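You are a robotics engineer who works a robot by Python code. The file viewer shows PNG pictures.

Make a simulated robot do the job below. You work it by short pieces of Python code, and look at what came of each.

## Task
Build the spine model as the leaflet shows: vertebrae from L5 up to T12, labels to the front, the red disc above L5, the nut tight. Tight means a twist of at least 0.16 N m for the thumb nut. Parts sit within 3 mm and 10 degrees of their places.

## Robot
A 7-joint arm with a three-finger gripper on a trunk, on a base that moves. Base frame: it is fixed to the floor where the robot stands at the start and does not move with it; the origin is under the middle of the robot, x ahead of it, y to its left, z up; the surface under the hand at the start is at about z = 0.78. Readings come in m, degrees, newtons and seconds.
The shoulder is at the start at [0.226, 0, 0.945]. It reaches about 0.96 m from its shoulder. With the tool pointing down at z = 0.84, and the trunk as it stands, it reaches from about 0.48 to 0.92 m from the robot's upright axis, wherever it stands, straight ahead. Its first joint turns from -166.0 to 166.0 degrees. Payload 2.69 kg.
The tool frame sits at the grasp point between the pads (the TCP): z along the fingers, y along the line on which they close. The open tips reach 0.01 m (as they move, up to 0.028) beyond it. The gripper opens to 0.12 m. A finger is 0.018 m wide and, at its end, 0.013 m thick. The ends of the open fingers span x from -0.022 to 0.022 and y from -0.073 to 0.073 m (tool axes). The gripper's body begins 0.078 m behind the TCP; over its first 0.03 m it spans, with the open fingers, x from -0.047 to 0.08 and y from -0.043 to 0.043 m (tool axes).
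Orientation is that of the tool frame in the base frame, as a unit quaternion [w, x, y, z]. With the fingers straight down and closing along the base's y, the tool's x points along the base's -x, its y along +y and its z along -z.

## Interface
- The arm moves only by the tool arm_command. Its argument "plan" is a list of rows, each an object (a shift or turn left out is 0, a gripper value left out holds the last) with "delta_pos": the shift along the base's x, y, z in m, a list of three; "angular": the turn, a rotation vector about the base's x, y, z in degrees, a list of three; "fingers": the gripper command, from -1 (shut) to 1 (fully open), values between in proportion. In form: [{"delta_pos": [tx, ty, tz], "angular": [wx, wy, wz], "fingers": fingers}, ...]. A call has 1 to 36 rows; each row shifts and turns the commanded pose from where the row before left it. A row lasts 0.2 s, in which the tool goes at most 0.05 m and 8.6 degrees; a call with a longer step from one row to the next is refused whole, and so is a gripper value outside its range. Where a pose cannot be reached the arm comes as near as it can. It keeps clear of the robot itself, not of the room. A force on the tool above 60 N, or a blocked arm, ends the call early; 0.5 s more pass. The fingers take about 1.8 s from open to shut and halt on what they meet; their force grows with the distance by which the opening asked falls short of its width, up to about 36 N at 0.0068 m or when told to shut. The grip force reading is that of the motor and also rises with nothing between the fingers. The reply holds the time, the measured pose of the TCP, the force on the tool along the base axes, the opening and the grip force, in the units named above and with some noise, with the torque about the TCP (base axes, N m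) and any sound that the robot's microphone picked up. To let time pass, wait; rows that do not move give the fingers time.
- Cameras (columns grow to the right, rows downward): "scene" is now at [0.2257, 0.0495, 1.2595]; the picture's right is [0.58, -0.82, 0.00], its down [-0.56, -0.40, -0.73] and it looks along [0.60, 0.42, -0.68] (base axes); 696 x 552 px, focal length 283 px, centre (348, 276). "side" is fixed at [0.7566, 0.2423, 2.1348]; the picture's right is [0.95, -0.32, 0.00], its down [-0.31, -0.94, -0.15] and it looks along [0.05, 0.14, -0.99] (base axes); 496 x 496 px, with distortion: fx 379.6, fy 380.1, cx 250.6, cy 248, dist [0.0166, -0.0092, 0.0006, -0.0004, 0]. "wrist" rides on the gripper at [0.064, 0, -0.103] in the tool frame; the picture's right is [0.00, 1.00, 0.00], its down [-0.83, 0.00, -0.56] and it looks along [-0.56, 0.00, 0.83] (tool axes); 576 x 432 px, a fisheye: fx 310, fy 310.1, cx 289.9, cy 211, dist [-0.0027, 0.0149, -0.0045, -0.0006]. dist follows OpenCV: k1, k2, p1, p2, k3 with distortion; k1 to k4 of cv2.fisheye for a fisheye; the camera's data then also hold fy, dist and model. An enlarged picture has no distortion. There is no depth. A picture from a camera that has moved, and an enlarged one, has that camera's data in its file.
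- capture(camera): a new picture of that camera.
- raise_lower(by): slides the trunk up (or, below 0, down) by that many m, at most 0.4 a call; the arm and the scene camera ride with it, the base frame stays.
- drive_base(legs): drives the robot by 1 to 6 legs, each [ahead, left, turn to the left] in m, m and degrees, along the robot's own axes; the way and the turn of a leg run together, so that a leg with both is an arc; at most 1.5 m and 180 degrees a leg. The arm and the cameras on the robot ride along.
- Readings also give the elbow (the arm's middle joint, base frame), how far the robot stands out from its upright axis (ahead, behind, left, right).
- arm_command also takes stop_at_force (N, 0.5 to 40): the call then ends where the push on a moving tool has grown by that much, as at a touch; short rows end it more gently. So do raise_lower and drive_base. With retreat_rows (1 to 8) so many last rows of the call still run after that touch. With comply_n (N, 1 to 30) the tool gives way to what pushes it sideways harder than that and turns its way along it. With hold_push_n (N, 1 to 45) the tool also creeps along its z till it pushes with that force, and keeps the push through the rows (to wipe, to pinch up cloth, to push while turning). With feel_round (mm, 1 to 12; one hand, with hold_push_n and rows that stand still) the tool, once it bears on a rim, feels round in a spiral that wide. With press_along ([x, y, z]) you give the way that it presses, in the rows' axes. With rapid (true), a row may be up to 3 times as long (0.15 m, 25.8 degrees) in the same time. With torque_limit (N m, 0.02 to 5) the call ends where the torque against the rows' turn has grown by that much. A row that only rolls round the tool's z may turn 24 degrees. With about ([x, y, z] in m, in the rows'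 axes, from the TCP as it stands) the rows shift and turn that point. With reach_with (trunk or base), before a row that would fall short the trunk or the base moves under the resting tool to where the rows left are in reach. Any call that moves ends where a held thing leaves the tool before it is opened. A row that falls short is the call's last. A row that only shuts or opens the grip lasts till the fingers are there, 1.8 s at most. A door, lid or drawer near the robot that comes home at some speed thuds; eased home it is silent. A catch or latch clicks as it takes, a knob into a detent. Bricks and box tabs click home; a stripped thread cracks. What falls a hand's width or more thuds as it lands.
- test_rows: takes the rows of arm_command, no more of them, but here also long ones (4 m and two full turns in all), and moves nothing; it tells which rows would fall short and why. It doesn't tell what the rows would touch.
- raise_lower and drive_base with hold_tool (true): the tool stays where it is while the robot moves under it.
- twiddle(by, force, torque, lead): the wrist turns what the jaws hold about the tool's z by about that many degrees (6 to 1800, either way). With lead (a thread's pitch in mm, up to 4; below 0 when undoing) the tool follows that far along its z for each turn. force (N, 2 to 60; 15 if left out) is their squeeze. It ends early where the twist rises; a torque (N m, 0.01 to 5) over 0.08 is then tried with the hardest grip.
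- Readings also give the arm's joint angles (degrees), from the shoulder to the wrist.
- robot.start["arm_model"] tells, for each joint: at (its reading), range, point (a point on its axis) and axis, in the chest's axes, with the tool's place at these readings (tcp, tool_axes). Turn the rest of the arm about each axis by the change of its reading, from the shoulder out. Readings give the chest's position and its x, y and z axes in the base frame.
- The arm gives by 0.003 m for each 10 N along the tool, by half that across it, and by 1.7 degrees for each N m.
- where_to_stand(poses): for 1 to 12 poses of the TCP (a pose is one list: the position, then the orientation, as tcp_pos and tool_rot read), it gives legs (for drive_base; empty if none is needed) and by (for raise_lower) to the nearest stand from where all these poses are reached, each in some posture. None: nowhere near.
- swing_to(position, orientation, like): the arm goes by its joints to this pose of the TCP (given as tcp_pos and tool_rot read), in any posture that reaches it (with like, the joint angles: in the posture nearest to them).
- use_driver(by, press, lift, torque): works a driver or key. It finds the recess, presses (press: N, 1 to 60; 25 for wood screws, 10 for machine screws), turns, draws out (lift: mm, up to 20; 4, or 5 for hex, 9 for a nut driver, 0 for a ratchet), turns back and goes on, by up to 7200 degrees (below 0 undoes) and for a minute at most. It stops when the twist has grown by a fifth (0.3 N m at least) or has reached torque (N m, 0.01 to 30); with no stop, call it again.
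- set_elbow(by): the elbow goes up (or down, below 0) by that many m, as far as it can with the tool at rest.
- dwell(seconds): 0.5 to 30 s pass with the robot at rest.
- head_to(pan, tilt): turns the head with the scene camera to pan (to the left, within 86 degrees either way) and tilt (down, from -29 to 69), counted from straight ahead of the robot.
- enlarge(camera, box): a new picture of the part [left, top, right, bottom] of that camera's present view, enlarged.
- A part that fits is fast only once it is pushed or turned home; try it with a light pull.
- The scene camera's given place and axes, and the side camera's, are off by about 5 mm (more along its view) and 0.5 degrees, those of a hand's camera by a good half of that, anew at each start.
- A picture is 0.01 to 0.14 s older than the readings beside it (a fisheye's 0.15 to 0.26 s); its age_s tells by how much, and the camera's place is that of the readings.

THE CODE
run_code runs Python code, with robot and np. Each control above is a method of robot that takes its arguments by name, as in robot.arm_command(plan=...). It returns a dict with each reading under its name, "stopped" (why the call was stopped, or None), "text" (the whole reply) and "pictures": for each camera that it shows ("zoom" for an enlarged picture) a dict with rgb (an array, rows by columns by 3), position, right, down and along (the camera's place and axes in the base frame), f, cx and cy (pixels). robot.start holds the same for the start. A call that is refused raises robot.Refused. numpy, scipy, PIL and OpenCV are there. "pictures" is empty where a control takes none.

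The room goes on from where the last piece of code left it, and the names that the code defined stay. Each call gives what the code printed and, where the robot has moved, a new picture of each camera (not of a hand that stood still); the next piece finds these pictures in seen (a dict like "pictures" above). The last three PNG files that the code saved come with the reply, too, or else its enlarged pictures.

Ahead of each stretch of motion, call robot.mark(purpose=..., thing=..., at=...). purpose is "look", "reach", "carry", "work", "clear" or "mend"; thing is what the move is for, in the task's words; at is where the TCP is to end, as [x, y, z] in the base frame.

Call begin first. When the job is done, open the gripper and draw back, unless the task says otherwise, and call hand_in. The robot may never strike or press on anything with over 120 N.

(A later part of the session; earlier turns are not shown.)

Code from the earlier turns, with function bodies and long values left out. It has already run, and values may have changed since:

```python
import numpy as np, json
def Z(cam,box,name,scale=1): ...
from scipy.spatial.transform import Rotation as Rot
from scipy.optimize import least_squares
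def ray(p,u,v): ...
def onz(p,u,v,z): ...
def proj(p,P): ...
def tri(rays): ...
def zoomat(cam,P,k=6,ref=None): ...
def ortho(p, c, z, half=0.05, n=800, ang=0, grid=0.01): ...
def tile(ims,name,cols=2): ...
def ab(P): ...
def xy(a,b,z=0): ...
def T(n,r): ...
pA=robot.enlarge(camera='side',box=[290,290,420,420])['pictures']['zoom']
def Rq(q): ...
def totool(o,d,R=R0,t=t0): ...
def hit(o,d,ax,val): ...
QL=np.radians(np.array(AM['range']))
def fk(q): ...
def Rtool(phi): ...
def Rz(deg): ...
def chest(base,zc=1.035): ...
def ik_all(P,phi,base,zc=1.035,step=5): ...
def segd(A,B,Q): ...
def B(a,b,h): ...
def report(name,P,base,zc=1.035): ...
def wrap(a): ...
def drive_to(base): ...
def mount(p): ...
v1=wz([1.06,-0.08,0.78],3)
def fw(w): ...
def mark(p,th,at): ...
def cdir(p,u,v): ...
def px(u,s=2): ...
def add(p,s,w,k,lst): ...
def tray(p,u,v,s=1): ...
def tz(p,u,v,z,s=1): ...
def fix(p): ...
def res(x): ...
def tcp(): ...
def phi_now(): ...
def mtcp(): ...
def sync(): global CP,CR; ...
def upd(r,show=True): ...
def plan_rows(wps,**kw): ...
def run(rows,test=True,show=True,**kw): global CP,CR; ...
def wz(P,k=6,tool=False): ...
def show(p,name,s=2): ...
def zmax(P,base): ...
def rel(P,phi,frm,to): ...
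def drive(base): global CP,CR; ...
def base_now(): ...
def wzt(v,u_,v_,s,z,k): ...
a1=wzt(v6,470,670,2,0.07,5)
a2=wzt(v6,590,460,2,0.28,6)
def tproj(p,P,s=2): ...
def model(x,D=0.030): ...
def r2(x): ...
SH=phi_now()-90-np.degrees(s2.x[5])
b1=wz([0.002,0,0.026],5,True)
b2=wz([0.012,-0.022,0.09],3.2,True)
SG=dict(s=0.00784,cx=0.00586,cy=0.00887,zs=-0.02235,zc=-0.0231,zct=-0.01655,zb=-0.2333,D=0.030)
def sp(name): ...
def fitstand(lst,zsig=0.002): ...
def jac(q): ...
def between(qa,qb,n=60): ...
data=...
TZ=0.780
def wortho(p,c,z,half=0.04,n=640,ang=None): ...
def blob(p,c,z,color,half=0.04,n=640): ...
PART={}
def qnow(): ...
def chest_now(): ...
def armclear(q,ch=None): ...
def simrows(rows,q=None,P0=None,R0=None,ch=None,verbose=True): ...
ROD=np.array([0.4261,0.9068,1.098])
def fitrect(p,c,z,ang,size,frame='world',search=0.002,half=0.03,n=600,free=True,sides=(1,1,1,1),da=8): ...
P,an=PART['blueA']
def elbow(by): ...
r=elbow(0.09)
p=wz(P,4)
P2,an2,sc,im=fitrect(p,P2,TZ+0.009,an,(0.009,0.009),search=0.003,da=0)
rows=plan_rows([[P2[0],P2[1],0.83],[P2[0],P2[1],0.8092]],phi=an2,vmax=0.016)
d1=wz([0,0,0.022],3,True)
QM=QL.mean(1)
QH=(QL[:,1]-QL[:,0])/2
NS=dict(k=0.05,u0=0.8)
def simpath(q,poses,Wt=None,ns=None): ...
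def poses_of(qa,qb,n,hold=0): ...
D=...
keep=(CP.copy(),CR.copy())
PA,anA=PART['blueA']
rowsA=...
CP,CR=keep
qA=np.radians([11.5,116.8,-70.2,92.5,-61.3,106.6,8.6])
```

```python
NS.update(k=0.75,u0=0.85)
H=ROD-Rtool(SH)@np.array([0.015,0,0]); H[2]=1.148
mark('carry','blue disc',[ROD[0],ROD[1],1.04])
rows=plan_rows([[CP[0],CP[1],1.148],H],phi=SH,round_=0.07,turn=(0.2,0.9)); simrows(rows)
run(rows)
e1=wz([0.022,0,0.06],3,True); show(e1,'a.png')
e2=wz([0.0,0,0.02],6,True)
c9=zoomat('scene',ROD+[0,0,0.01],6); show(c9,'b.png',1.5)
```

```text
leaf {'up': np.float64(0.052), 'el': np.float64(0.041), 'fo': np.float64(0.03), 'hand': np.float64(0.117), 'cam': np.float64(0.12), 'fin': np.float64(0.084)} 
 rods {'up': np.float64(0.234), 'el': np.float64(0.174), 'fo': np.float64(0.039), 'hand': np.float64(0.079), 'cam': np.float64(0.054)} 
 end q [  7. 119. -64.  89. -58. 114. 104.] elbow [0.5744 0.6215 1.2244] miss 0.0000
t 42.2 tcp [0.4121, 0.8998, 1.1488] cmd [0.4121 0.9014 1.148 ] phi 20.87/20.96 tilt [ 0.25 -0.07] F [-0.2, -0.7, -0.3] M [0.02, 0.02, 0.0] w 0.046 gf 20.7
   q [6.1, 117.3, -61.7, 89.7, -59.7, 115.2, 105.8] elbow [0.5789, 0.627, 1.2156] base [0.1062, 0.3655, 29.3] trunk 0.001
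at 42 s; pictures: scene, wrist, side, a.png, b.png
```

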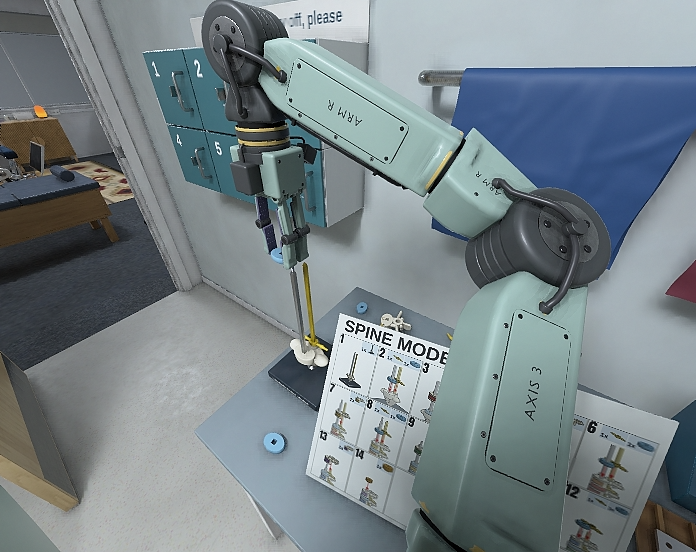

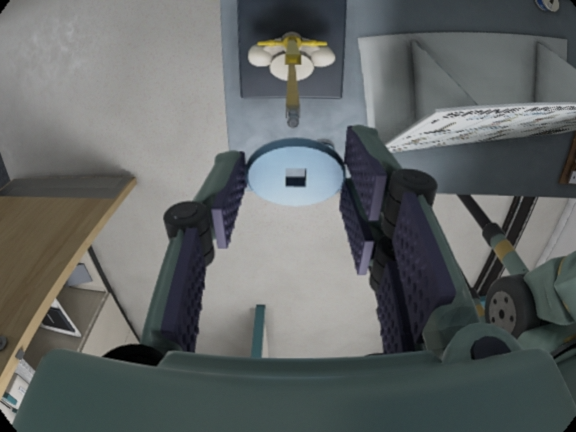

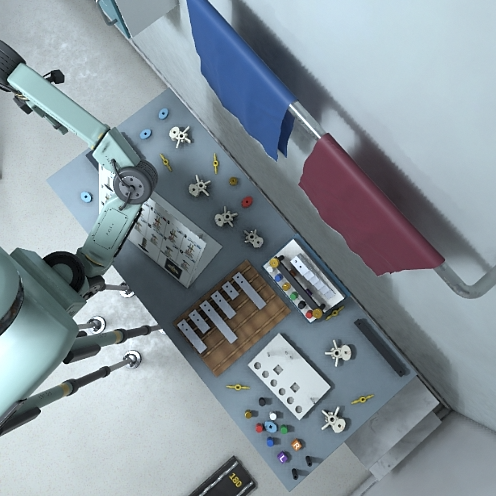

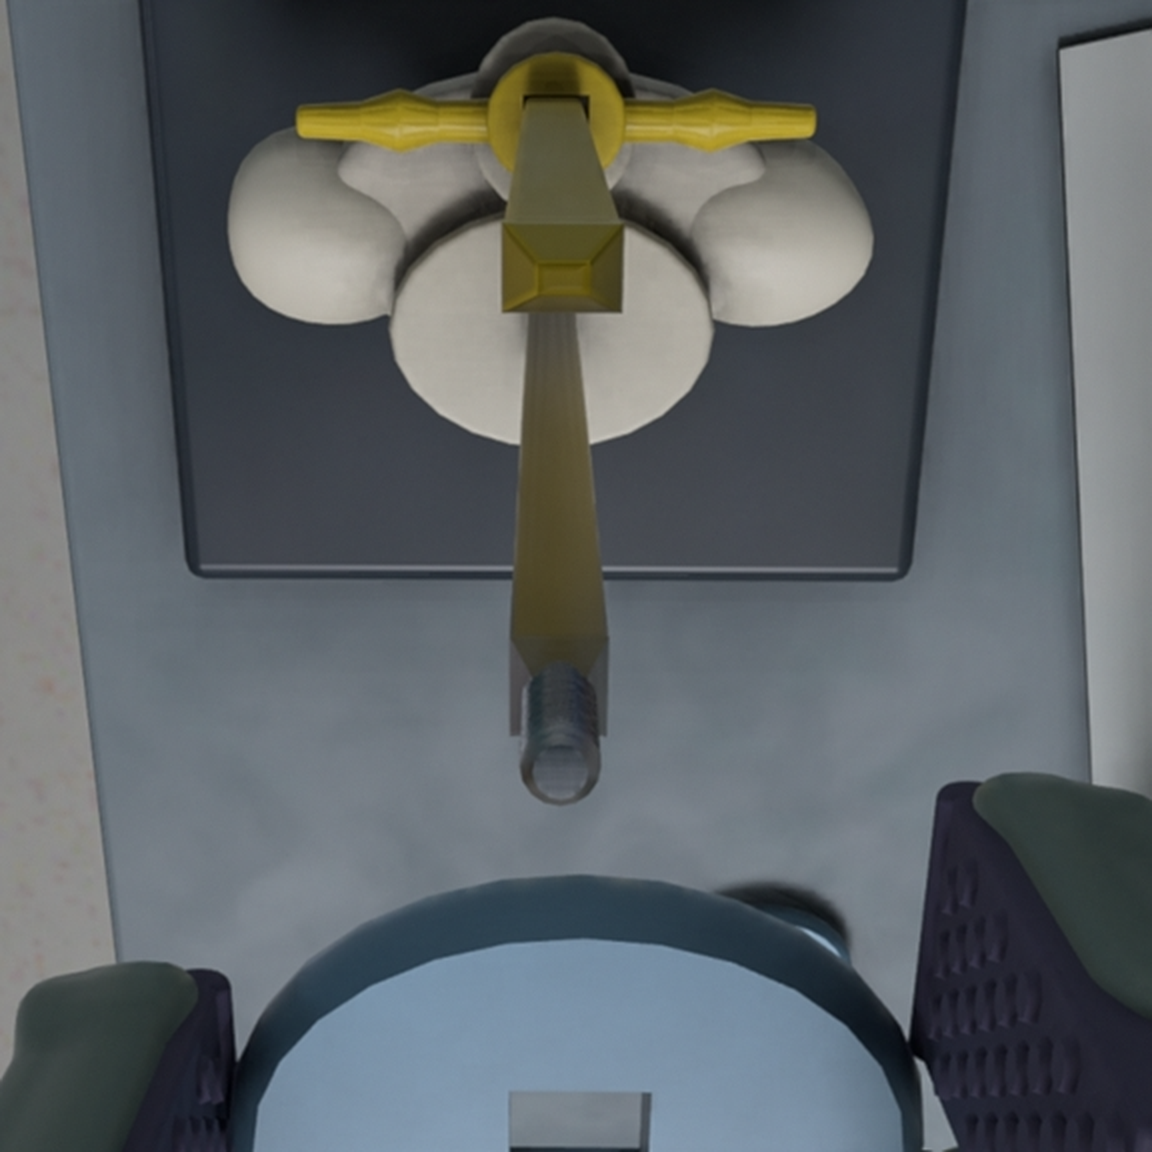

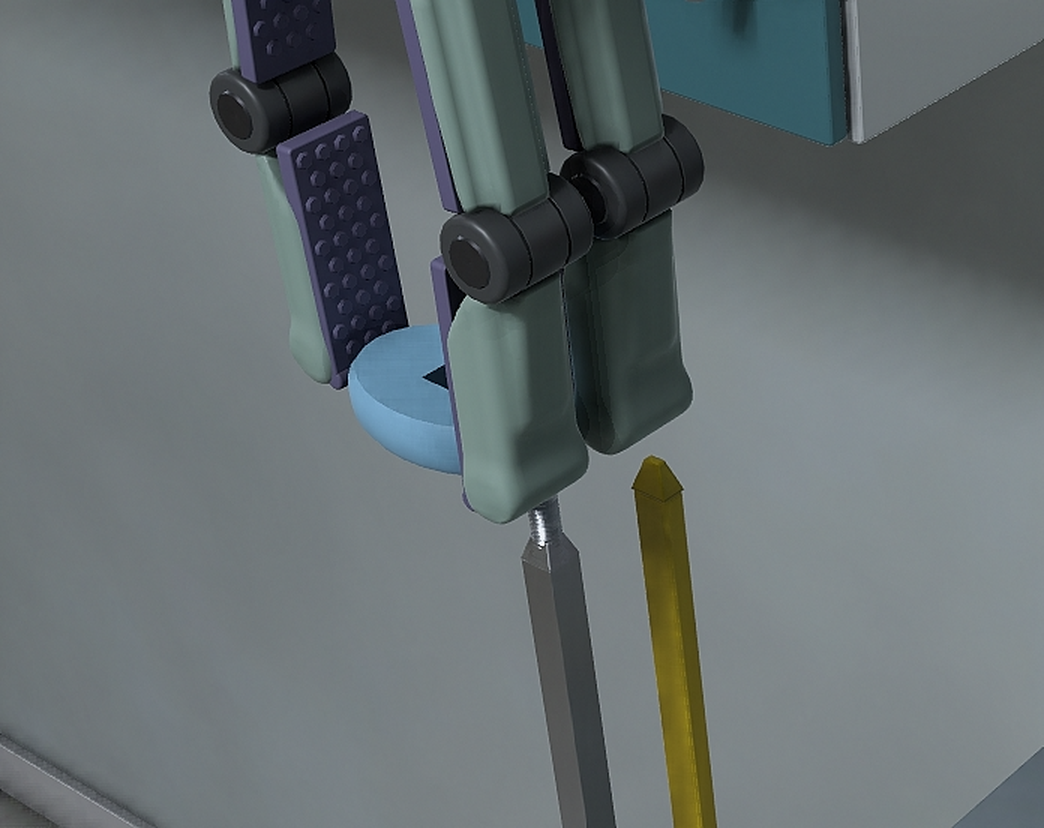

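```python
ts,Rs=fitstand([(e1,'csBL',501,223),(e1,'csBR',624,224),(e1,'csFR',622,312),(e1,'csFL',501,311),(e1,'ctip',564,279),(e1,'rsBL',511,638),(e1,'rsBR',608,638),(e1,'rsFL',510,735),(e1,'rsFR',606,736),(e1,'tip',560,767)])
print('rod world',CP+CR@ts)
for z in (0.018,0.020):
    P,an,sc,im=fitrect(e2,[0,0],z,0,(0.009,0.009),'tool',half=0.015,da=0); print(P*1000,an,sc*9)
im.save('a.png')
for z in (0.018,0.020):
    a_=tz(d1,216,620,z,2); b_=tz(d1,941,622,z,2); print('top width',(b_-a_)*1000, 'depth',(tz(d1,585,388,z,2)-tz(d1,575,842,z,2))*1000, 'bottom',hit(*tray(d1,580,619,2),0,tz(d1,578,697,z,2)[0])*1000,'girth',(tz(d1,964,585,z+0.005,2)-tz(d1,195,585,z+0.005,2))*1000)
```

```text
stand in tool [16.0455 -0.8317 47.3126] expected [15. -0. 50.] rot deg [ 0.0034 -0.7404 -0.0321] res 0.73 sd [0.1172 0.0914 0.358 ]
rod world [0.4268 0.908  1.1007]
[ 0.1   0.35 18.  ] 0.0002988735685168552 9.04998243204798
[-0.9749  0.3751 20.    ] 0.0024159483311873885 9.199993275580091
top width [ 0.1236 42.059   0.    ] depth [29.5058  0.1204  0.    ] bottom [-4.4578  0.6179 27.9905] girth [ 0.2746 46.0155  0.    ]
top width [ 0.1256 42.756   0.    ] depth [29.9947  0.1224  0.    ] bottom [-5.5783  0.665  30.1561] girth [ 0.279  46.7477  0.    ]
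at 42 s; pictures: a.png
```

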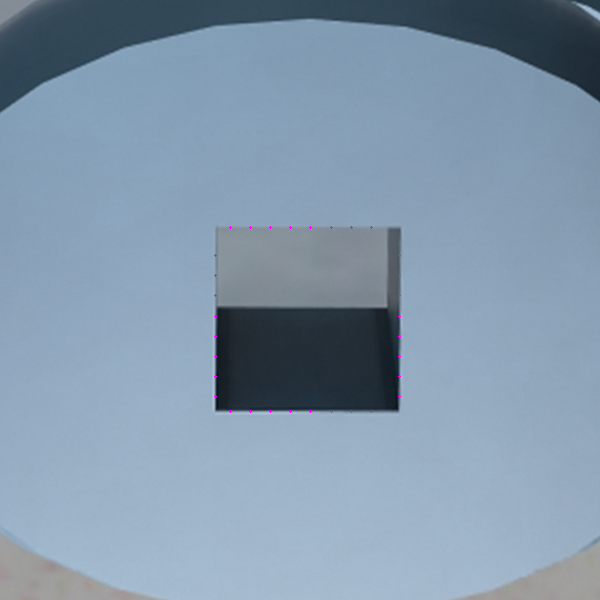

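```python
for k in SG: SG[k]*=1.02
print(SG)
_sp=sp
def sp(name):
    if isinstance(name,str): return _sp(name)
    return np.array(name,float)
zN=SG['zb']+0.010
ts,Rs=fitstand([(e1,'csBL',501,223),(e1,'csBR',624,224),(e1,'csFR',622,312),(e1,'csFL',501,311),(e1,'ctip',564,279),(e1,'rsBL',511,638),(e1,'rsBR',608,638),(e1,'rsFL',510,735),(e1,'rsFR',606,736),(e1,'tip',560,767),
 (e1,[SG['D']+0.003,0.0045,zN],527,98),(e1,[SG['D']+0.003,-0.0045,zN],583,99)])
print('rod world',CP+CR@ts)
hole=np.array([-0.00097,0.00038,0.020])
def offset(ts,Rs,target,hole):
    """world shift that brings the held point onto the stand point"""
    return Rz(SH)@(Rs.T@(ts+Rs@sp(target)-hole))
dW=offset(ts,Rs,'tip',hole); print(dW*1000)
```

```text
{'s': 0.0079968, 'cx': 0.0059772, 'cy': 0.009047399999999999, 'zs': -0.022796999999999998, 'zc': -0.023562, 'zct': -0.016881, 'zb': -0.237966, 'D': 0.0306}
stand in tool [14.8668 -0.8236 50.379 ] expected [15. -0. 50.] rot deg [-0.0593 -0.0375 -0.0415] res 0.86 sd [0.078  0.0537 0.3596]
rod world [0.4257 0.9075 1.0976]
[ 14.3706   6.8149 -30.3674]
at 42 s; pictures: none, as the robot has not moved
```

```python
tgt=CP+dW
rows=plan_rows([tgt+[0,0,0.024],tgt+[0,0,-0.002]],vmax=0.0045,round_=0.008)
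run(rows,test=False,stop_at_force=3.5)
e3=wz([0.008,0,0.022],4,True); show(e3,'a.png')
```

```text
t 45.0 tcp [0.4264, 0.908, 1.1148] cmd [0.4265 0.9082 1.1156] phi 20.85/20.96 tilt [ 0.25 -0.07] F [-0.3, -0.4, -0.3] M [0.01, -0.02, -0.03] w 0.046 gf 20.4
   q [7.5, 114.5, -64.0, 92.4, -62.2, 112.6, 104.6] elbow [0.5905, 0.624, 1.1998] base [0.1062, 0.3655, 29.3] trunk 0.001
at 45 s; pictures: scene, wrist, side, a.png
```

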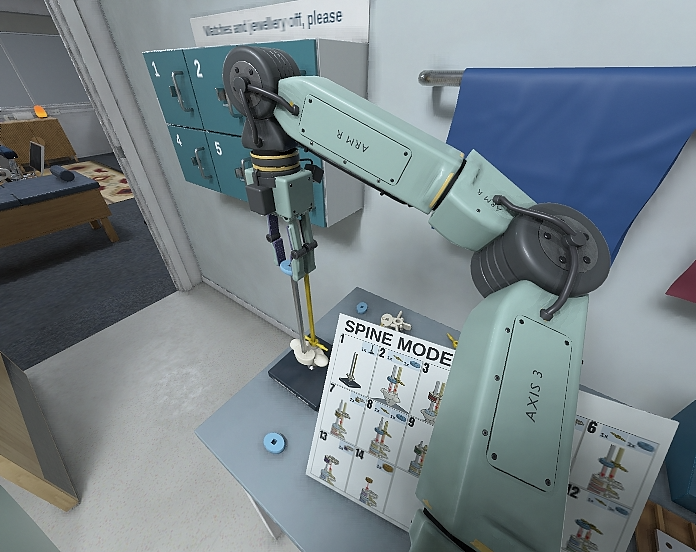

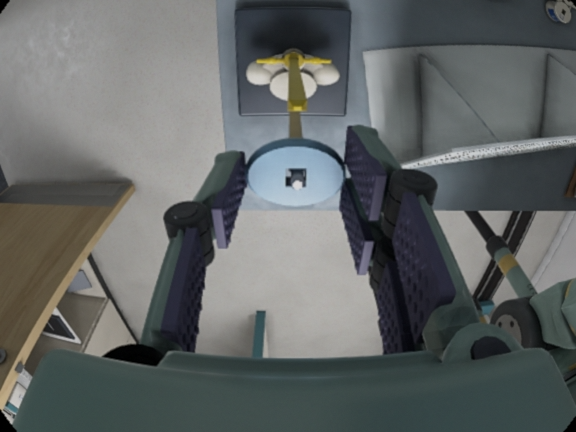

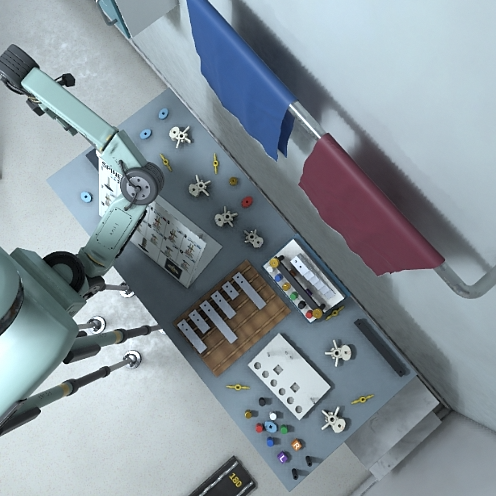

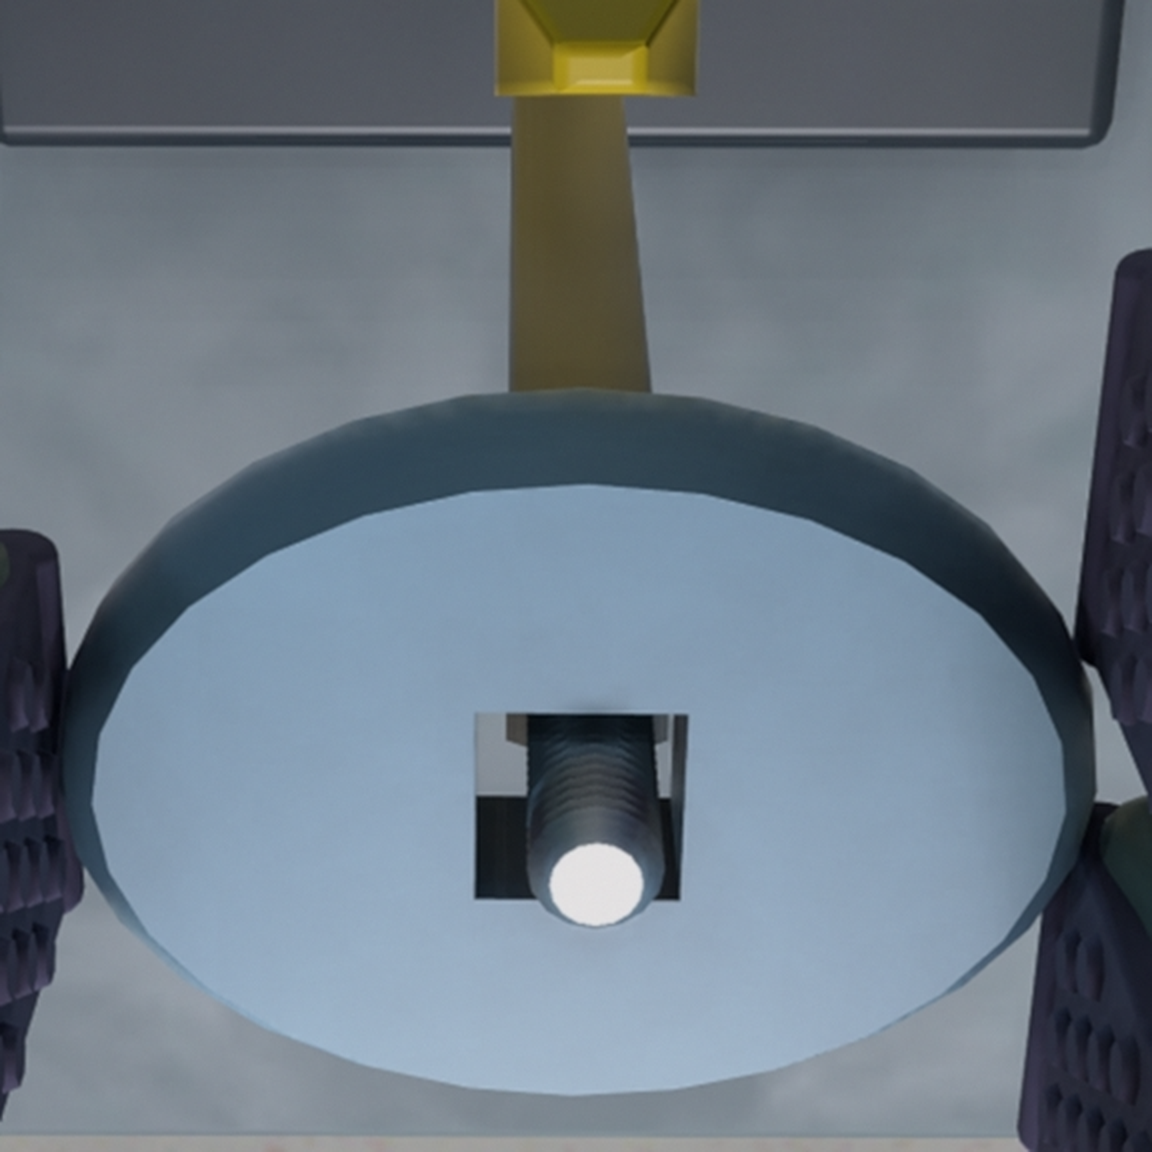

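```python
ts,Rs=fitstand([(e3,'csFR',696,96),(e3,'csFL',496,95),(e3,'ctip',600,65),(e3,'rsFL',506,742),(e3,'rsFR',667,742),(e3,'tip',596,884)])
dW=offset(ts,Rs,[0,0,-0.022],hole); print(dW*1000, CR.T@dW*1000)
```

```text
stand in tool [-3.1207  1.1139 16.9884] expected [-0.8575  1.2236 17.6326] rot deg [ 0.017  -0.8933 -0.1329] res 0.59 sd [0.1034 0.0601 0.2301]
[ -1.7932  -1.4664 -19.0221] [-2.1991  0.728  19.0221]
at 45 s; pictures: none, as the robot has not moved
```

```python
e4=wz([0.022,0,0.10],5,True); show(e4,'a.png')
```

```text
at 45 s; pictures: a.png
```

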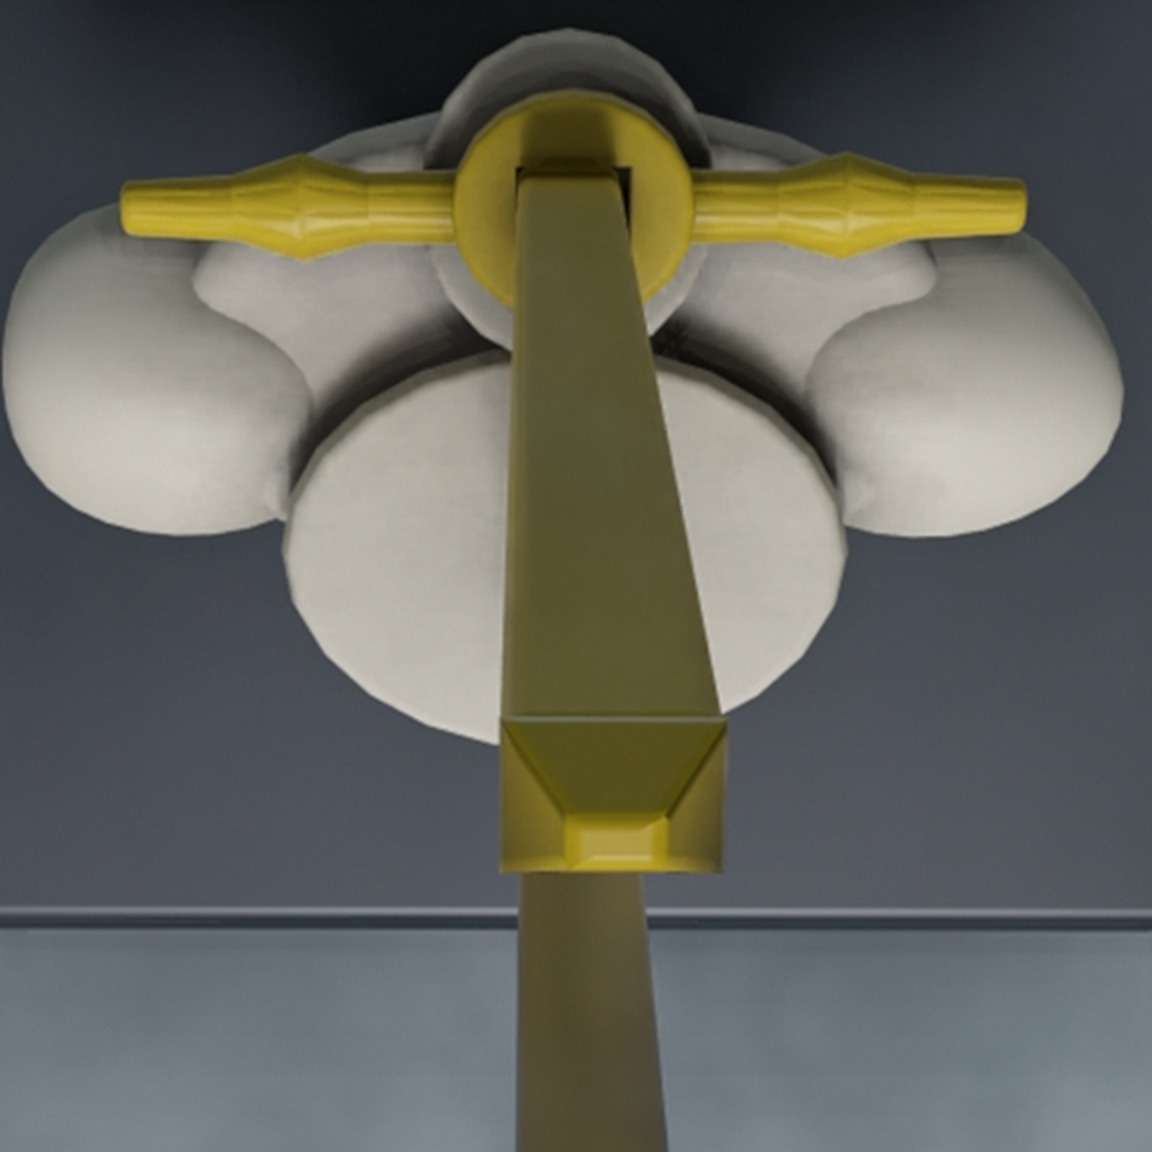

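```python
def sp(name):
    if not isinstance(name,str): return np.array(name,float)
    if name[:2]=='cn': return np.array([SG['D']+SG['cx']/2,(1 if name[-1]=='L' else -1)*SG['cy']/2,SG['zb']+0.009])
    if name=='ctipR': return np.array([SG['D'],-0.00225,SG['zct']])
    return _sp(name)
VW=[[(a1,'rsFL',270,511),(a1,'rsBL',433,511),(a1,'rsBR',447,672),(a1,'tip',257,716),(a1,'csFL',894,499),(a1,'csBL',1010,502),(a1,'csBR',1017,683),(a1,'csFR',901,682),(a1,'ctip',949,627),(a2,'rbFL',398,577),(a2,'rbBL',482,580),(a2,'rbBR',487,670),(a2,'cbFL',736,575),(a2,'cbBL',798,576),(a2,'cbBR',800,680)],
[(b2,'rsFL',385,934),(b2,'rsBL',500,936),(b2,'rsBR',512,1043),(b2,'tip',396,1138),(b2,'rbFL',624,385),(b2,'rbBL',677,386),(b2,'rbBR',679,440),(b1,'ctipR',597,531)],
[(e1,'csBL',501,223),(e1,'csBR',624,224),(e1,'csFR',622,312),(e1,'csFL',501,311),(e1,'ctip',564,279),(e1,'rsBL',511,638),(e1,'rsBR',608,638),(e1,'rsFL',510,735),(e1,'rsFR',606,736),(e1,'tip',560,767),(e1,'cnL',527,98),(e1,'cnR',583,99)],
[(e3,'csFR',696,96),(e3,'csFL',496,95),(e3,'ctip',600,65),(e3,'rsFL',506,742),(e3,'rsFR',667,742),(e3,'tip',596,884),(e4,'csBL',499,716),(e4,'csBR',728,717),(e4,'csFR',723,873),(e4,'csFL',500,872),(e4,'ctip',616,840),(e4,'cnL',519,175),(e4,'cnR',619,176)]]
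keys=['cx','cy','zs','zc','zct','zb','D']
init=[(v[0][0]['Rt'].T@(ROD-v[0][0]['tcp']),v[0][0]['Rt'].T@Rz(SH)) for v in VW]
def rb(x):
    SG.update(zip(keys,x[:7])); SG['s']=0.008; r=[]
    for i,v in enumerate(VW):
        y=x[7+6*i:13+6*i]; R=Rot.from_rotvec(y[3:]).as_matrix()@init[i][1]
        for p,n,u,v_ in v: r+=list((tproj(p,init[i][0]+y[:3]+R@sp(n))[0]-[u,v_])/1.5)
        r+=list(y[3:]/0.008)+[y[2]/0.001]
    return np.array(r)
sb=least_squares(rb,np.r_[[SG[k] for k in keys],np.zeros(24)],x_scale=0.001); rb(sb.x)
print({k:round(v*1000,2) for k,v in SG.items()},np.std(sb.fun))
for i in range(4): y=sb.x[7+6*i:13+6*i]; print((init[i][0]+y[:3])*1000,y[:3]*1000,np.degrees(y[3:]))
ts,Rs=fitstand(VW[3]); dW=offset(ts,Rs,[0,0,-0.022],hole); print(dW*1000, CR.T@dW*1000)
```

```text
{'s': 8.0, 'cx': np.float64(6.01), 'cy': np.float64(9.04), 'zs': np.float64(-22.24), 'zc': np.float64(-23.41), 'zct': np.float64(-16.8), 'zb': np.float64(-236.97), 'D': np.float64(30.47)} 0.7303359349749303
[ 18.2859 -46.6929  57.4359] [-0.8181 -1.0094 -0.0641] [ 0.2408 -0.0363  0.0855]
[  0.7371 -29.2716  18.8733] [-0.9473  0.4162  1.2325] [ 0.3876 -0.0742 -0.1779]
[15.0274 -0.8278 50.223 ] [ 0.0274 -0.8278  0.223 ] [-0.0595 -0.0387 -0.0381]
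[-3.0661  1.1125 16.8501] [-2.2086 -0.1111 -0.7826] [ 0.0587 -0.2055 -0.1236]
stand in tool [-3.0598  1.112  16.8301] expected [-0.8575  1.2236 17.6326] rot deg [ 0.0586 -0.2066 -0.1236] res 0.44 sd [0.0623 0.037  0.1845]
[ -1.7045  -1.4285 -18.8369] [-2.1027  0.7242 18.8369]
at 45 s; pictures: none, as the robot has not moved
```

```python
d=dW*np.array([0.9,0.9,0])
rows=[{'delta_pos':[float(d[0]/2),float(d[1]/2),-0.001]}]*2+[{'delta_pos':[0,0,-0.002]}]*7+[{'delta_pos':[0,0,-0.003]}]+[{'delta_pos':[0,0,-0.005]}]*13
run(rows,test=False,stop_at_force=3.5)
e5=wz([0.004,0,0.022],3,True); show(e5,'a.png')
```

```text
t 48.8 tcp [0.4264, 0.9059, 1.0727] cmd [0.4249 0.907  1.0726] phi 20.87/20.96 tilt [ 0.25 -0.07] F [0.4, 0.3, -0.2] M [0.03, -0.01, -0.01] w 0.046 gf 20.9
   q [9.3, 111.4, -66.5, 98.3, -64.1, 108.6, 106.0] elbow [0.6046, 0.6176, 1.1803] base [0.1062, 0.3655, 29.3] trunk 0.001
   STOP stopped in row 17: the force on the tool changed by as much as was asked; the commanded pose now lies on the row's line, as far along as the tool got
at 49 s; pictures: scene, wrist, side, a.png
```

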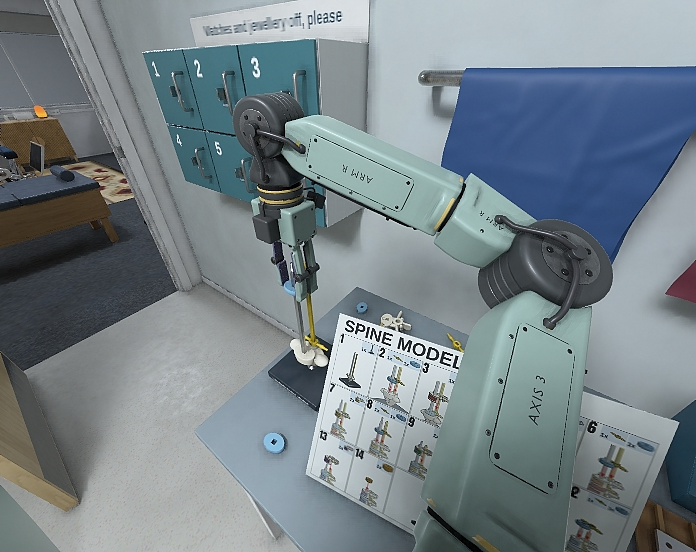

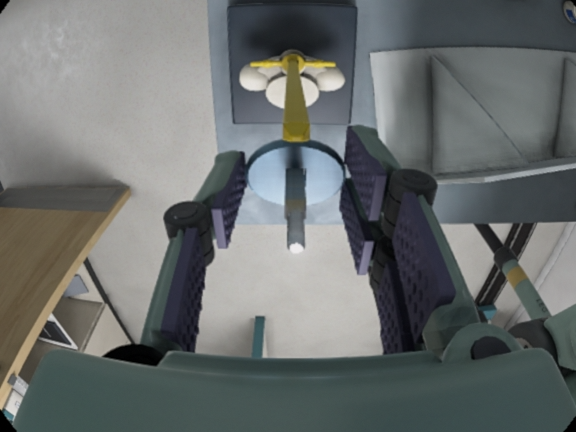

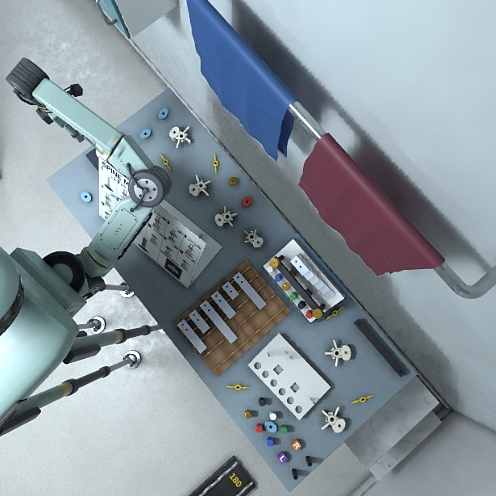

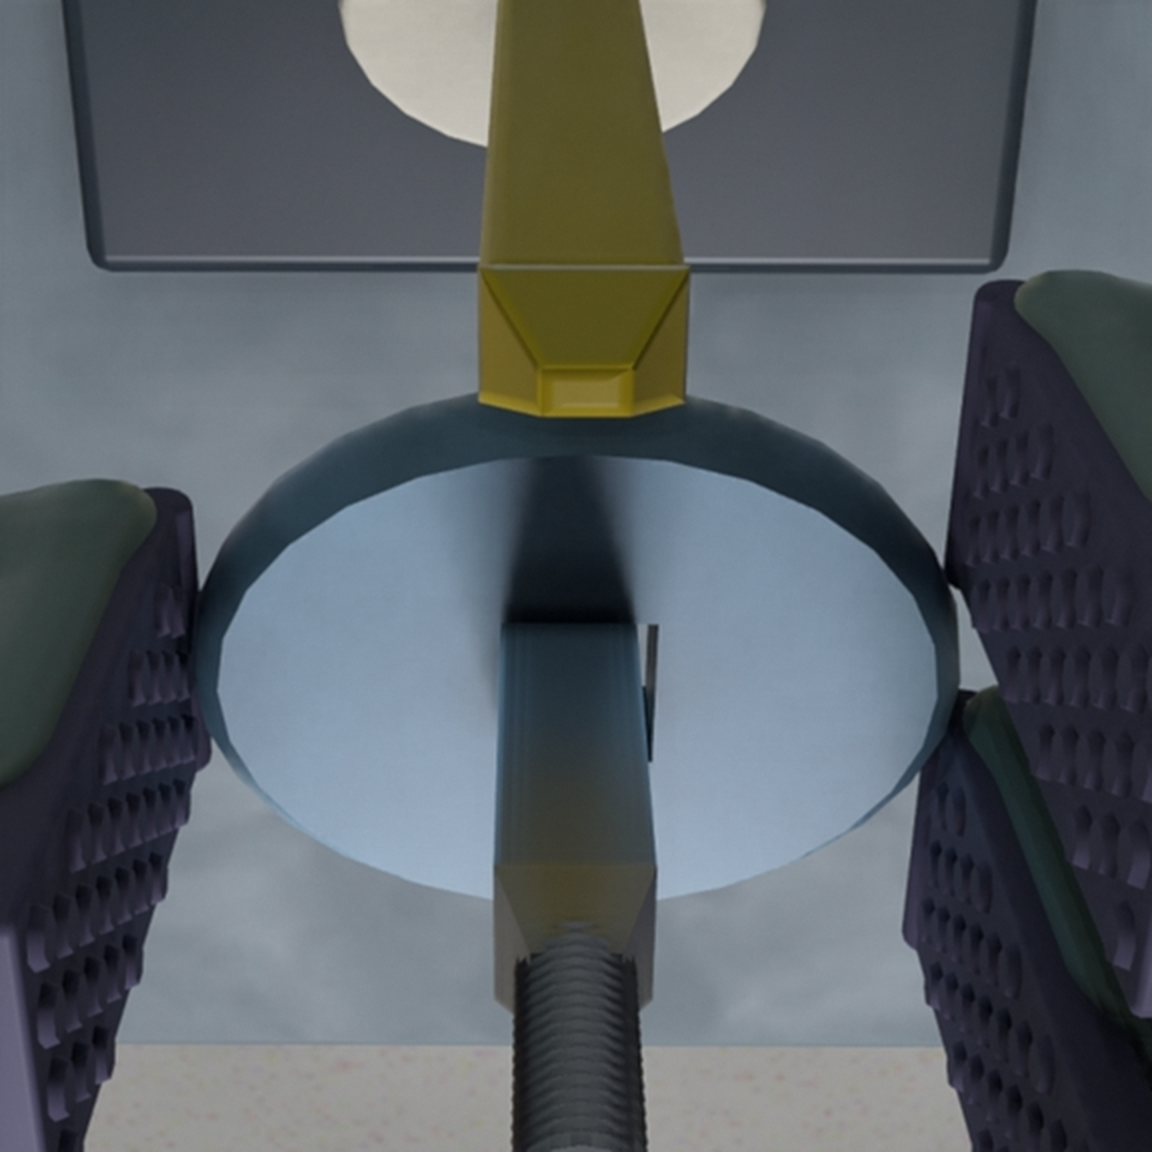

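```python
mark('clear','blue disc',CP+[0,0,0.07])
r=run([{'fingers':fw(0.062)},{},{}],test=False); print(r['text'][-200:])
c9=zoomat('scene',ROD+[0,0,-0.21],6); show(c9,'b.png',1.5)
```

```text
t 50.0 tcp [0.4256, 0.9055, 1.0726] cmd [0.4249 0.907  1.0726] phi 20.87/20.96 tilt [ 0.25 -0.07] F [0.5, -0.3, -0.3] M [0.03, 0.01, 0.01] w 0.0621 gf 0.0
   q [9.4, 111.4, -66.4, 98.5, -64.0, 108.5, 106.1] elbow [0.6046, 0.6176, 1.1803] base [0.1062, 0.3655, 29.3] trunk 0.001
    {'mean force': [0.13, 0.15, 0.02], 'heard': 'thud'}
]
stands out: [0.631, 0.306, 0.367, 0.306]
chest position: [0.2157, 0.4269, 1.035]
chest axes: [[0.8726, 0.4885, 0.0], [-0.4885, 0.8726, 0.0], [0.0, 0.0, 1.0]]
head pan, tilt: [28.1, 36.0]
heard: thud
at 50 s; pictures: scene, wrist, side, b.png
```

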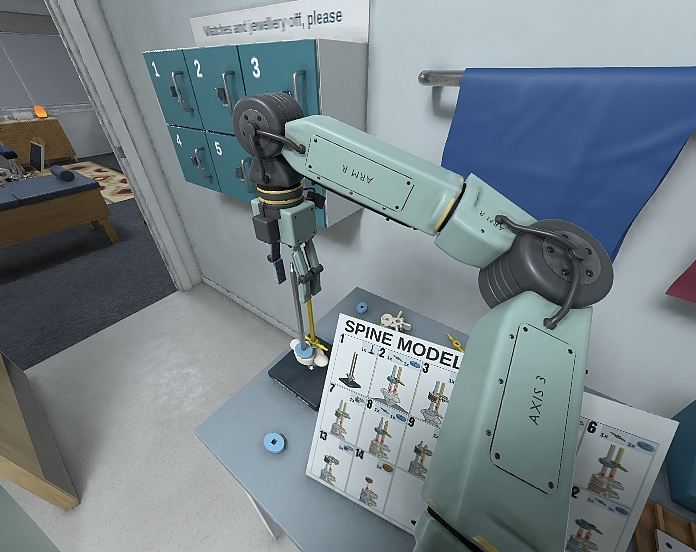

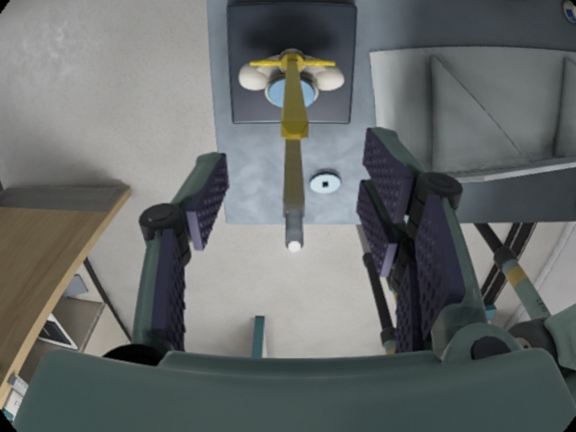

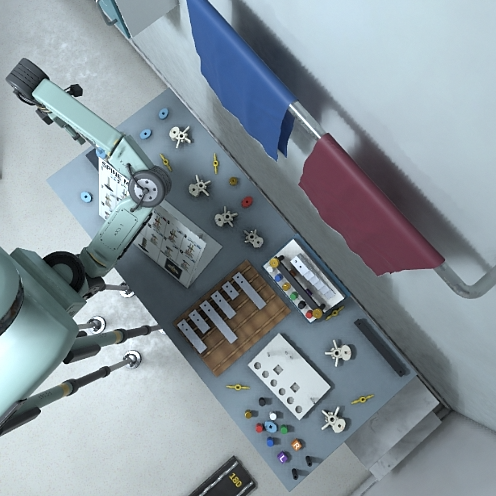

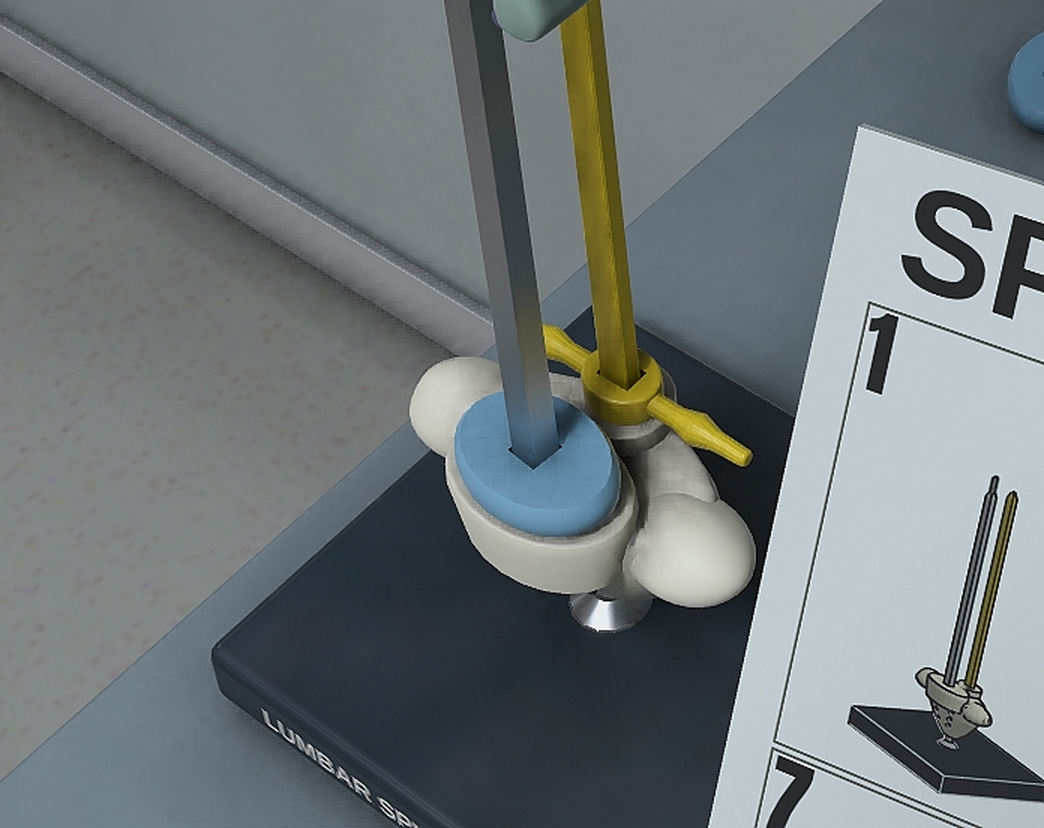

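```python
f1=fix(v1); k=4/3
hL5=onz(f1,px(808),px(361*k),0.805); cL5=onz(f1,px(826),px(309*k),0.805); print(hL5,np.linalg.norm(hL5-cL5),np.degrees(np.arctan2(*(hL5-cL5)[[1,0]])))
h_=onz(pA,px(426),px(479),0.805); c_=onz(pA,px(357),px(483),0.805); print(h_,np.linalg.norm(h_-c_),np.degrees(np.arctan2(*(h_-c_)[[1,0]])))
phL5=np.degrees(np.arctan2(*(hL5-cL5)[[1,0]]))
run(plan_rows([CP+[0,0,0.075]],vmax=0.025))
mark('reach','vertebra L5',[hL5[0],hL5[1],0.82])
R2=B(0.23,0.04,-21.4)
drive(R2)
rows=plan_rows([[0.93,0.10,1.06],[hL5[0],hL5[1],0.868]],phi=phL5,w=0.068,round_=0.12); simrows(rows); print(len(rows))
run(rows)
p=wz(hL5+[0,0,-0.01],2.5); show(p,'a.png')
```

```text
[ 1.0055 -0.008   0.805 ] 0.030451760231309386 -15.655020713571274
[ 1.0129 -0.0104  0.805 ] 0.030778470617932773 -15.241244318880181
t 51.3 tcp [0.4269, 0.907, 1.1479] cmd [0.4249 0.907  1.1476] phi 20.87/20.96 tilt [ 0.13 -0.09] F [-0.5, -1.1, 0.2] M [0.01, -0.01, -0.02] w 0.0621 gf 0.0
   q [6.8, 118.0, -63.3, 87.8, -60.1, 114.6, 102.7] elbow [0.5769, 0.62, 1.2198] base [0.1062, 0.3655, 29.3] trunk 0.001
t 54.0 tcp [0.7487, 0.4297, 1.1468] cmd [0.7487 0.4297 1.1468] phi -9.06/-9.06 tilt [ 0.11 -0.12] F [-0.4, 0.0, 0.0] M [-0.01, 0.0, 0.01] w 0.0621 gf 0.1
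   q [6.9, 118.0, -63.3, 88.0, -60.1, 114.6, 102.7] elbow [0.7356, 0.111, 1.2198] base [0.1975, 0.1237, -0.9] trunk 0.001
 leaf {'up': np.float64(0.318), 'el': np.float64(0.319), 'fo': np.float64(0.288), 'hand': np.float64(0.144), 'cam': np.float64(0.237), 'fin': np.float64(0.055)} 
 rods {'up': np.float64(0.733), 'el': np.float64(0.789), 'fo': np.float64(0.595), 'hand': np.float64(0.531), 'cam': np.float64(0.617)} 
 end q [ 52.  99. -90.  80. -82.  92.  43.] elbow [ 0.6708 -0.1422  1.0894] miss 0.0000
20
t 58.5 tcp [1.0051, -0.0102, 0.8672] cmd [ 1.0055 -0.008   0.868 ] phi -15.87/-15.66 tilt [-0.23  0.03] F [0.4, 0.0, -0.6] M [0.01, -0.04, -0.01] w 0.0681 gf 0.1
   q [51.9, 96.8, -87.8, 79.8, -83.5, 93.5, 43.1] elbow [0.6703, -0.1449, 1.0786] base [0.1976, 0.1233, -0.9] trunk 0.001
at 59 s; pictures: scene, wrist, side, a.png
```

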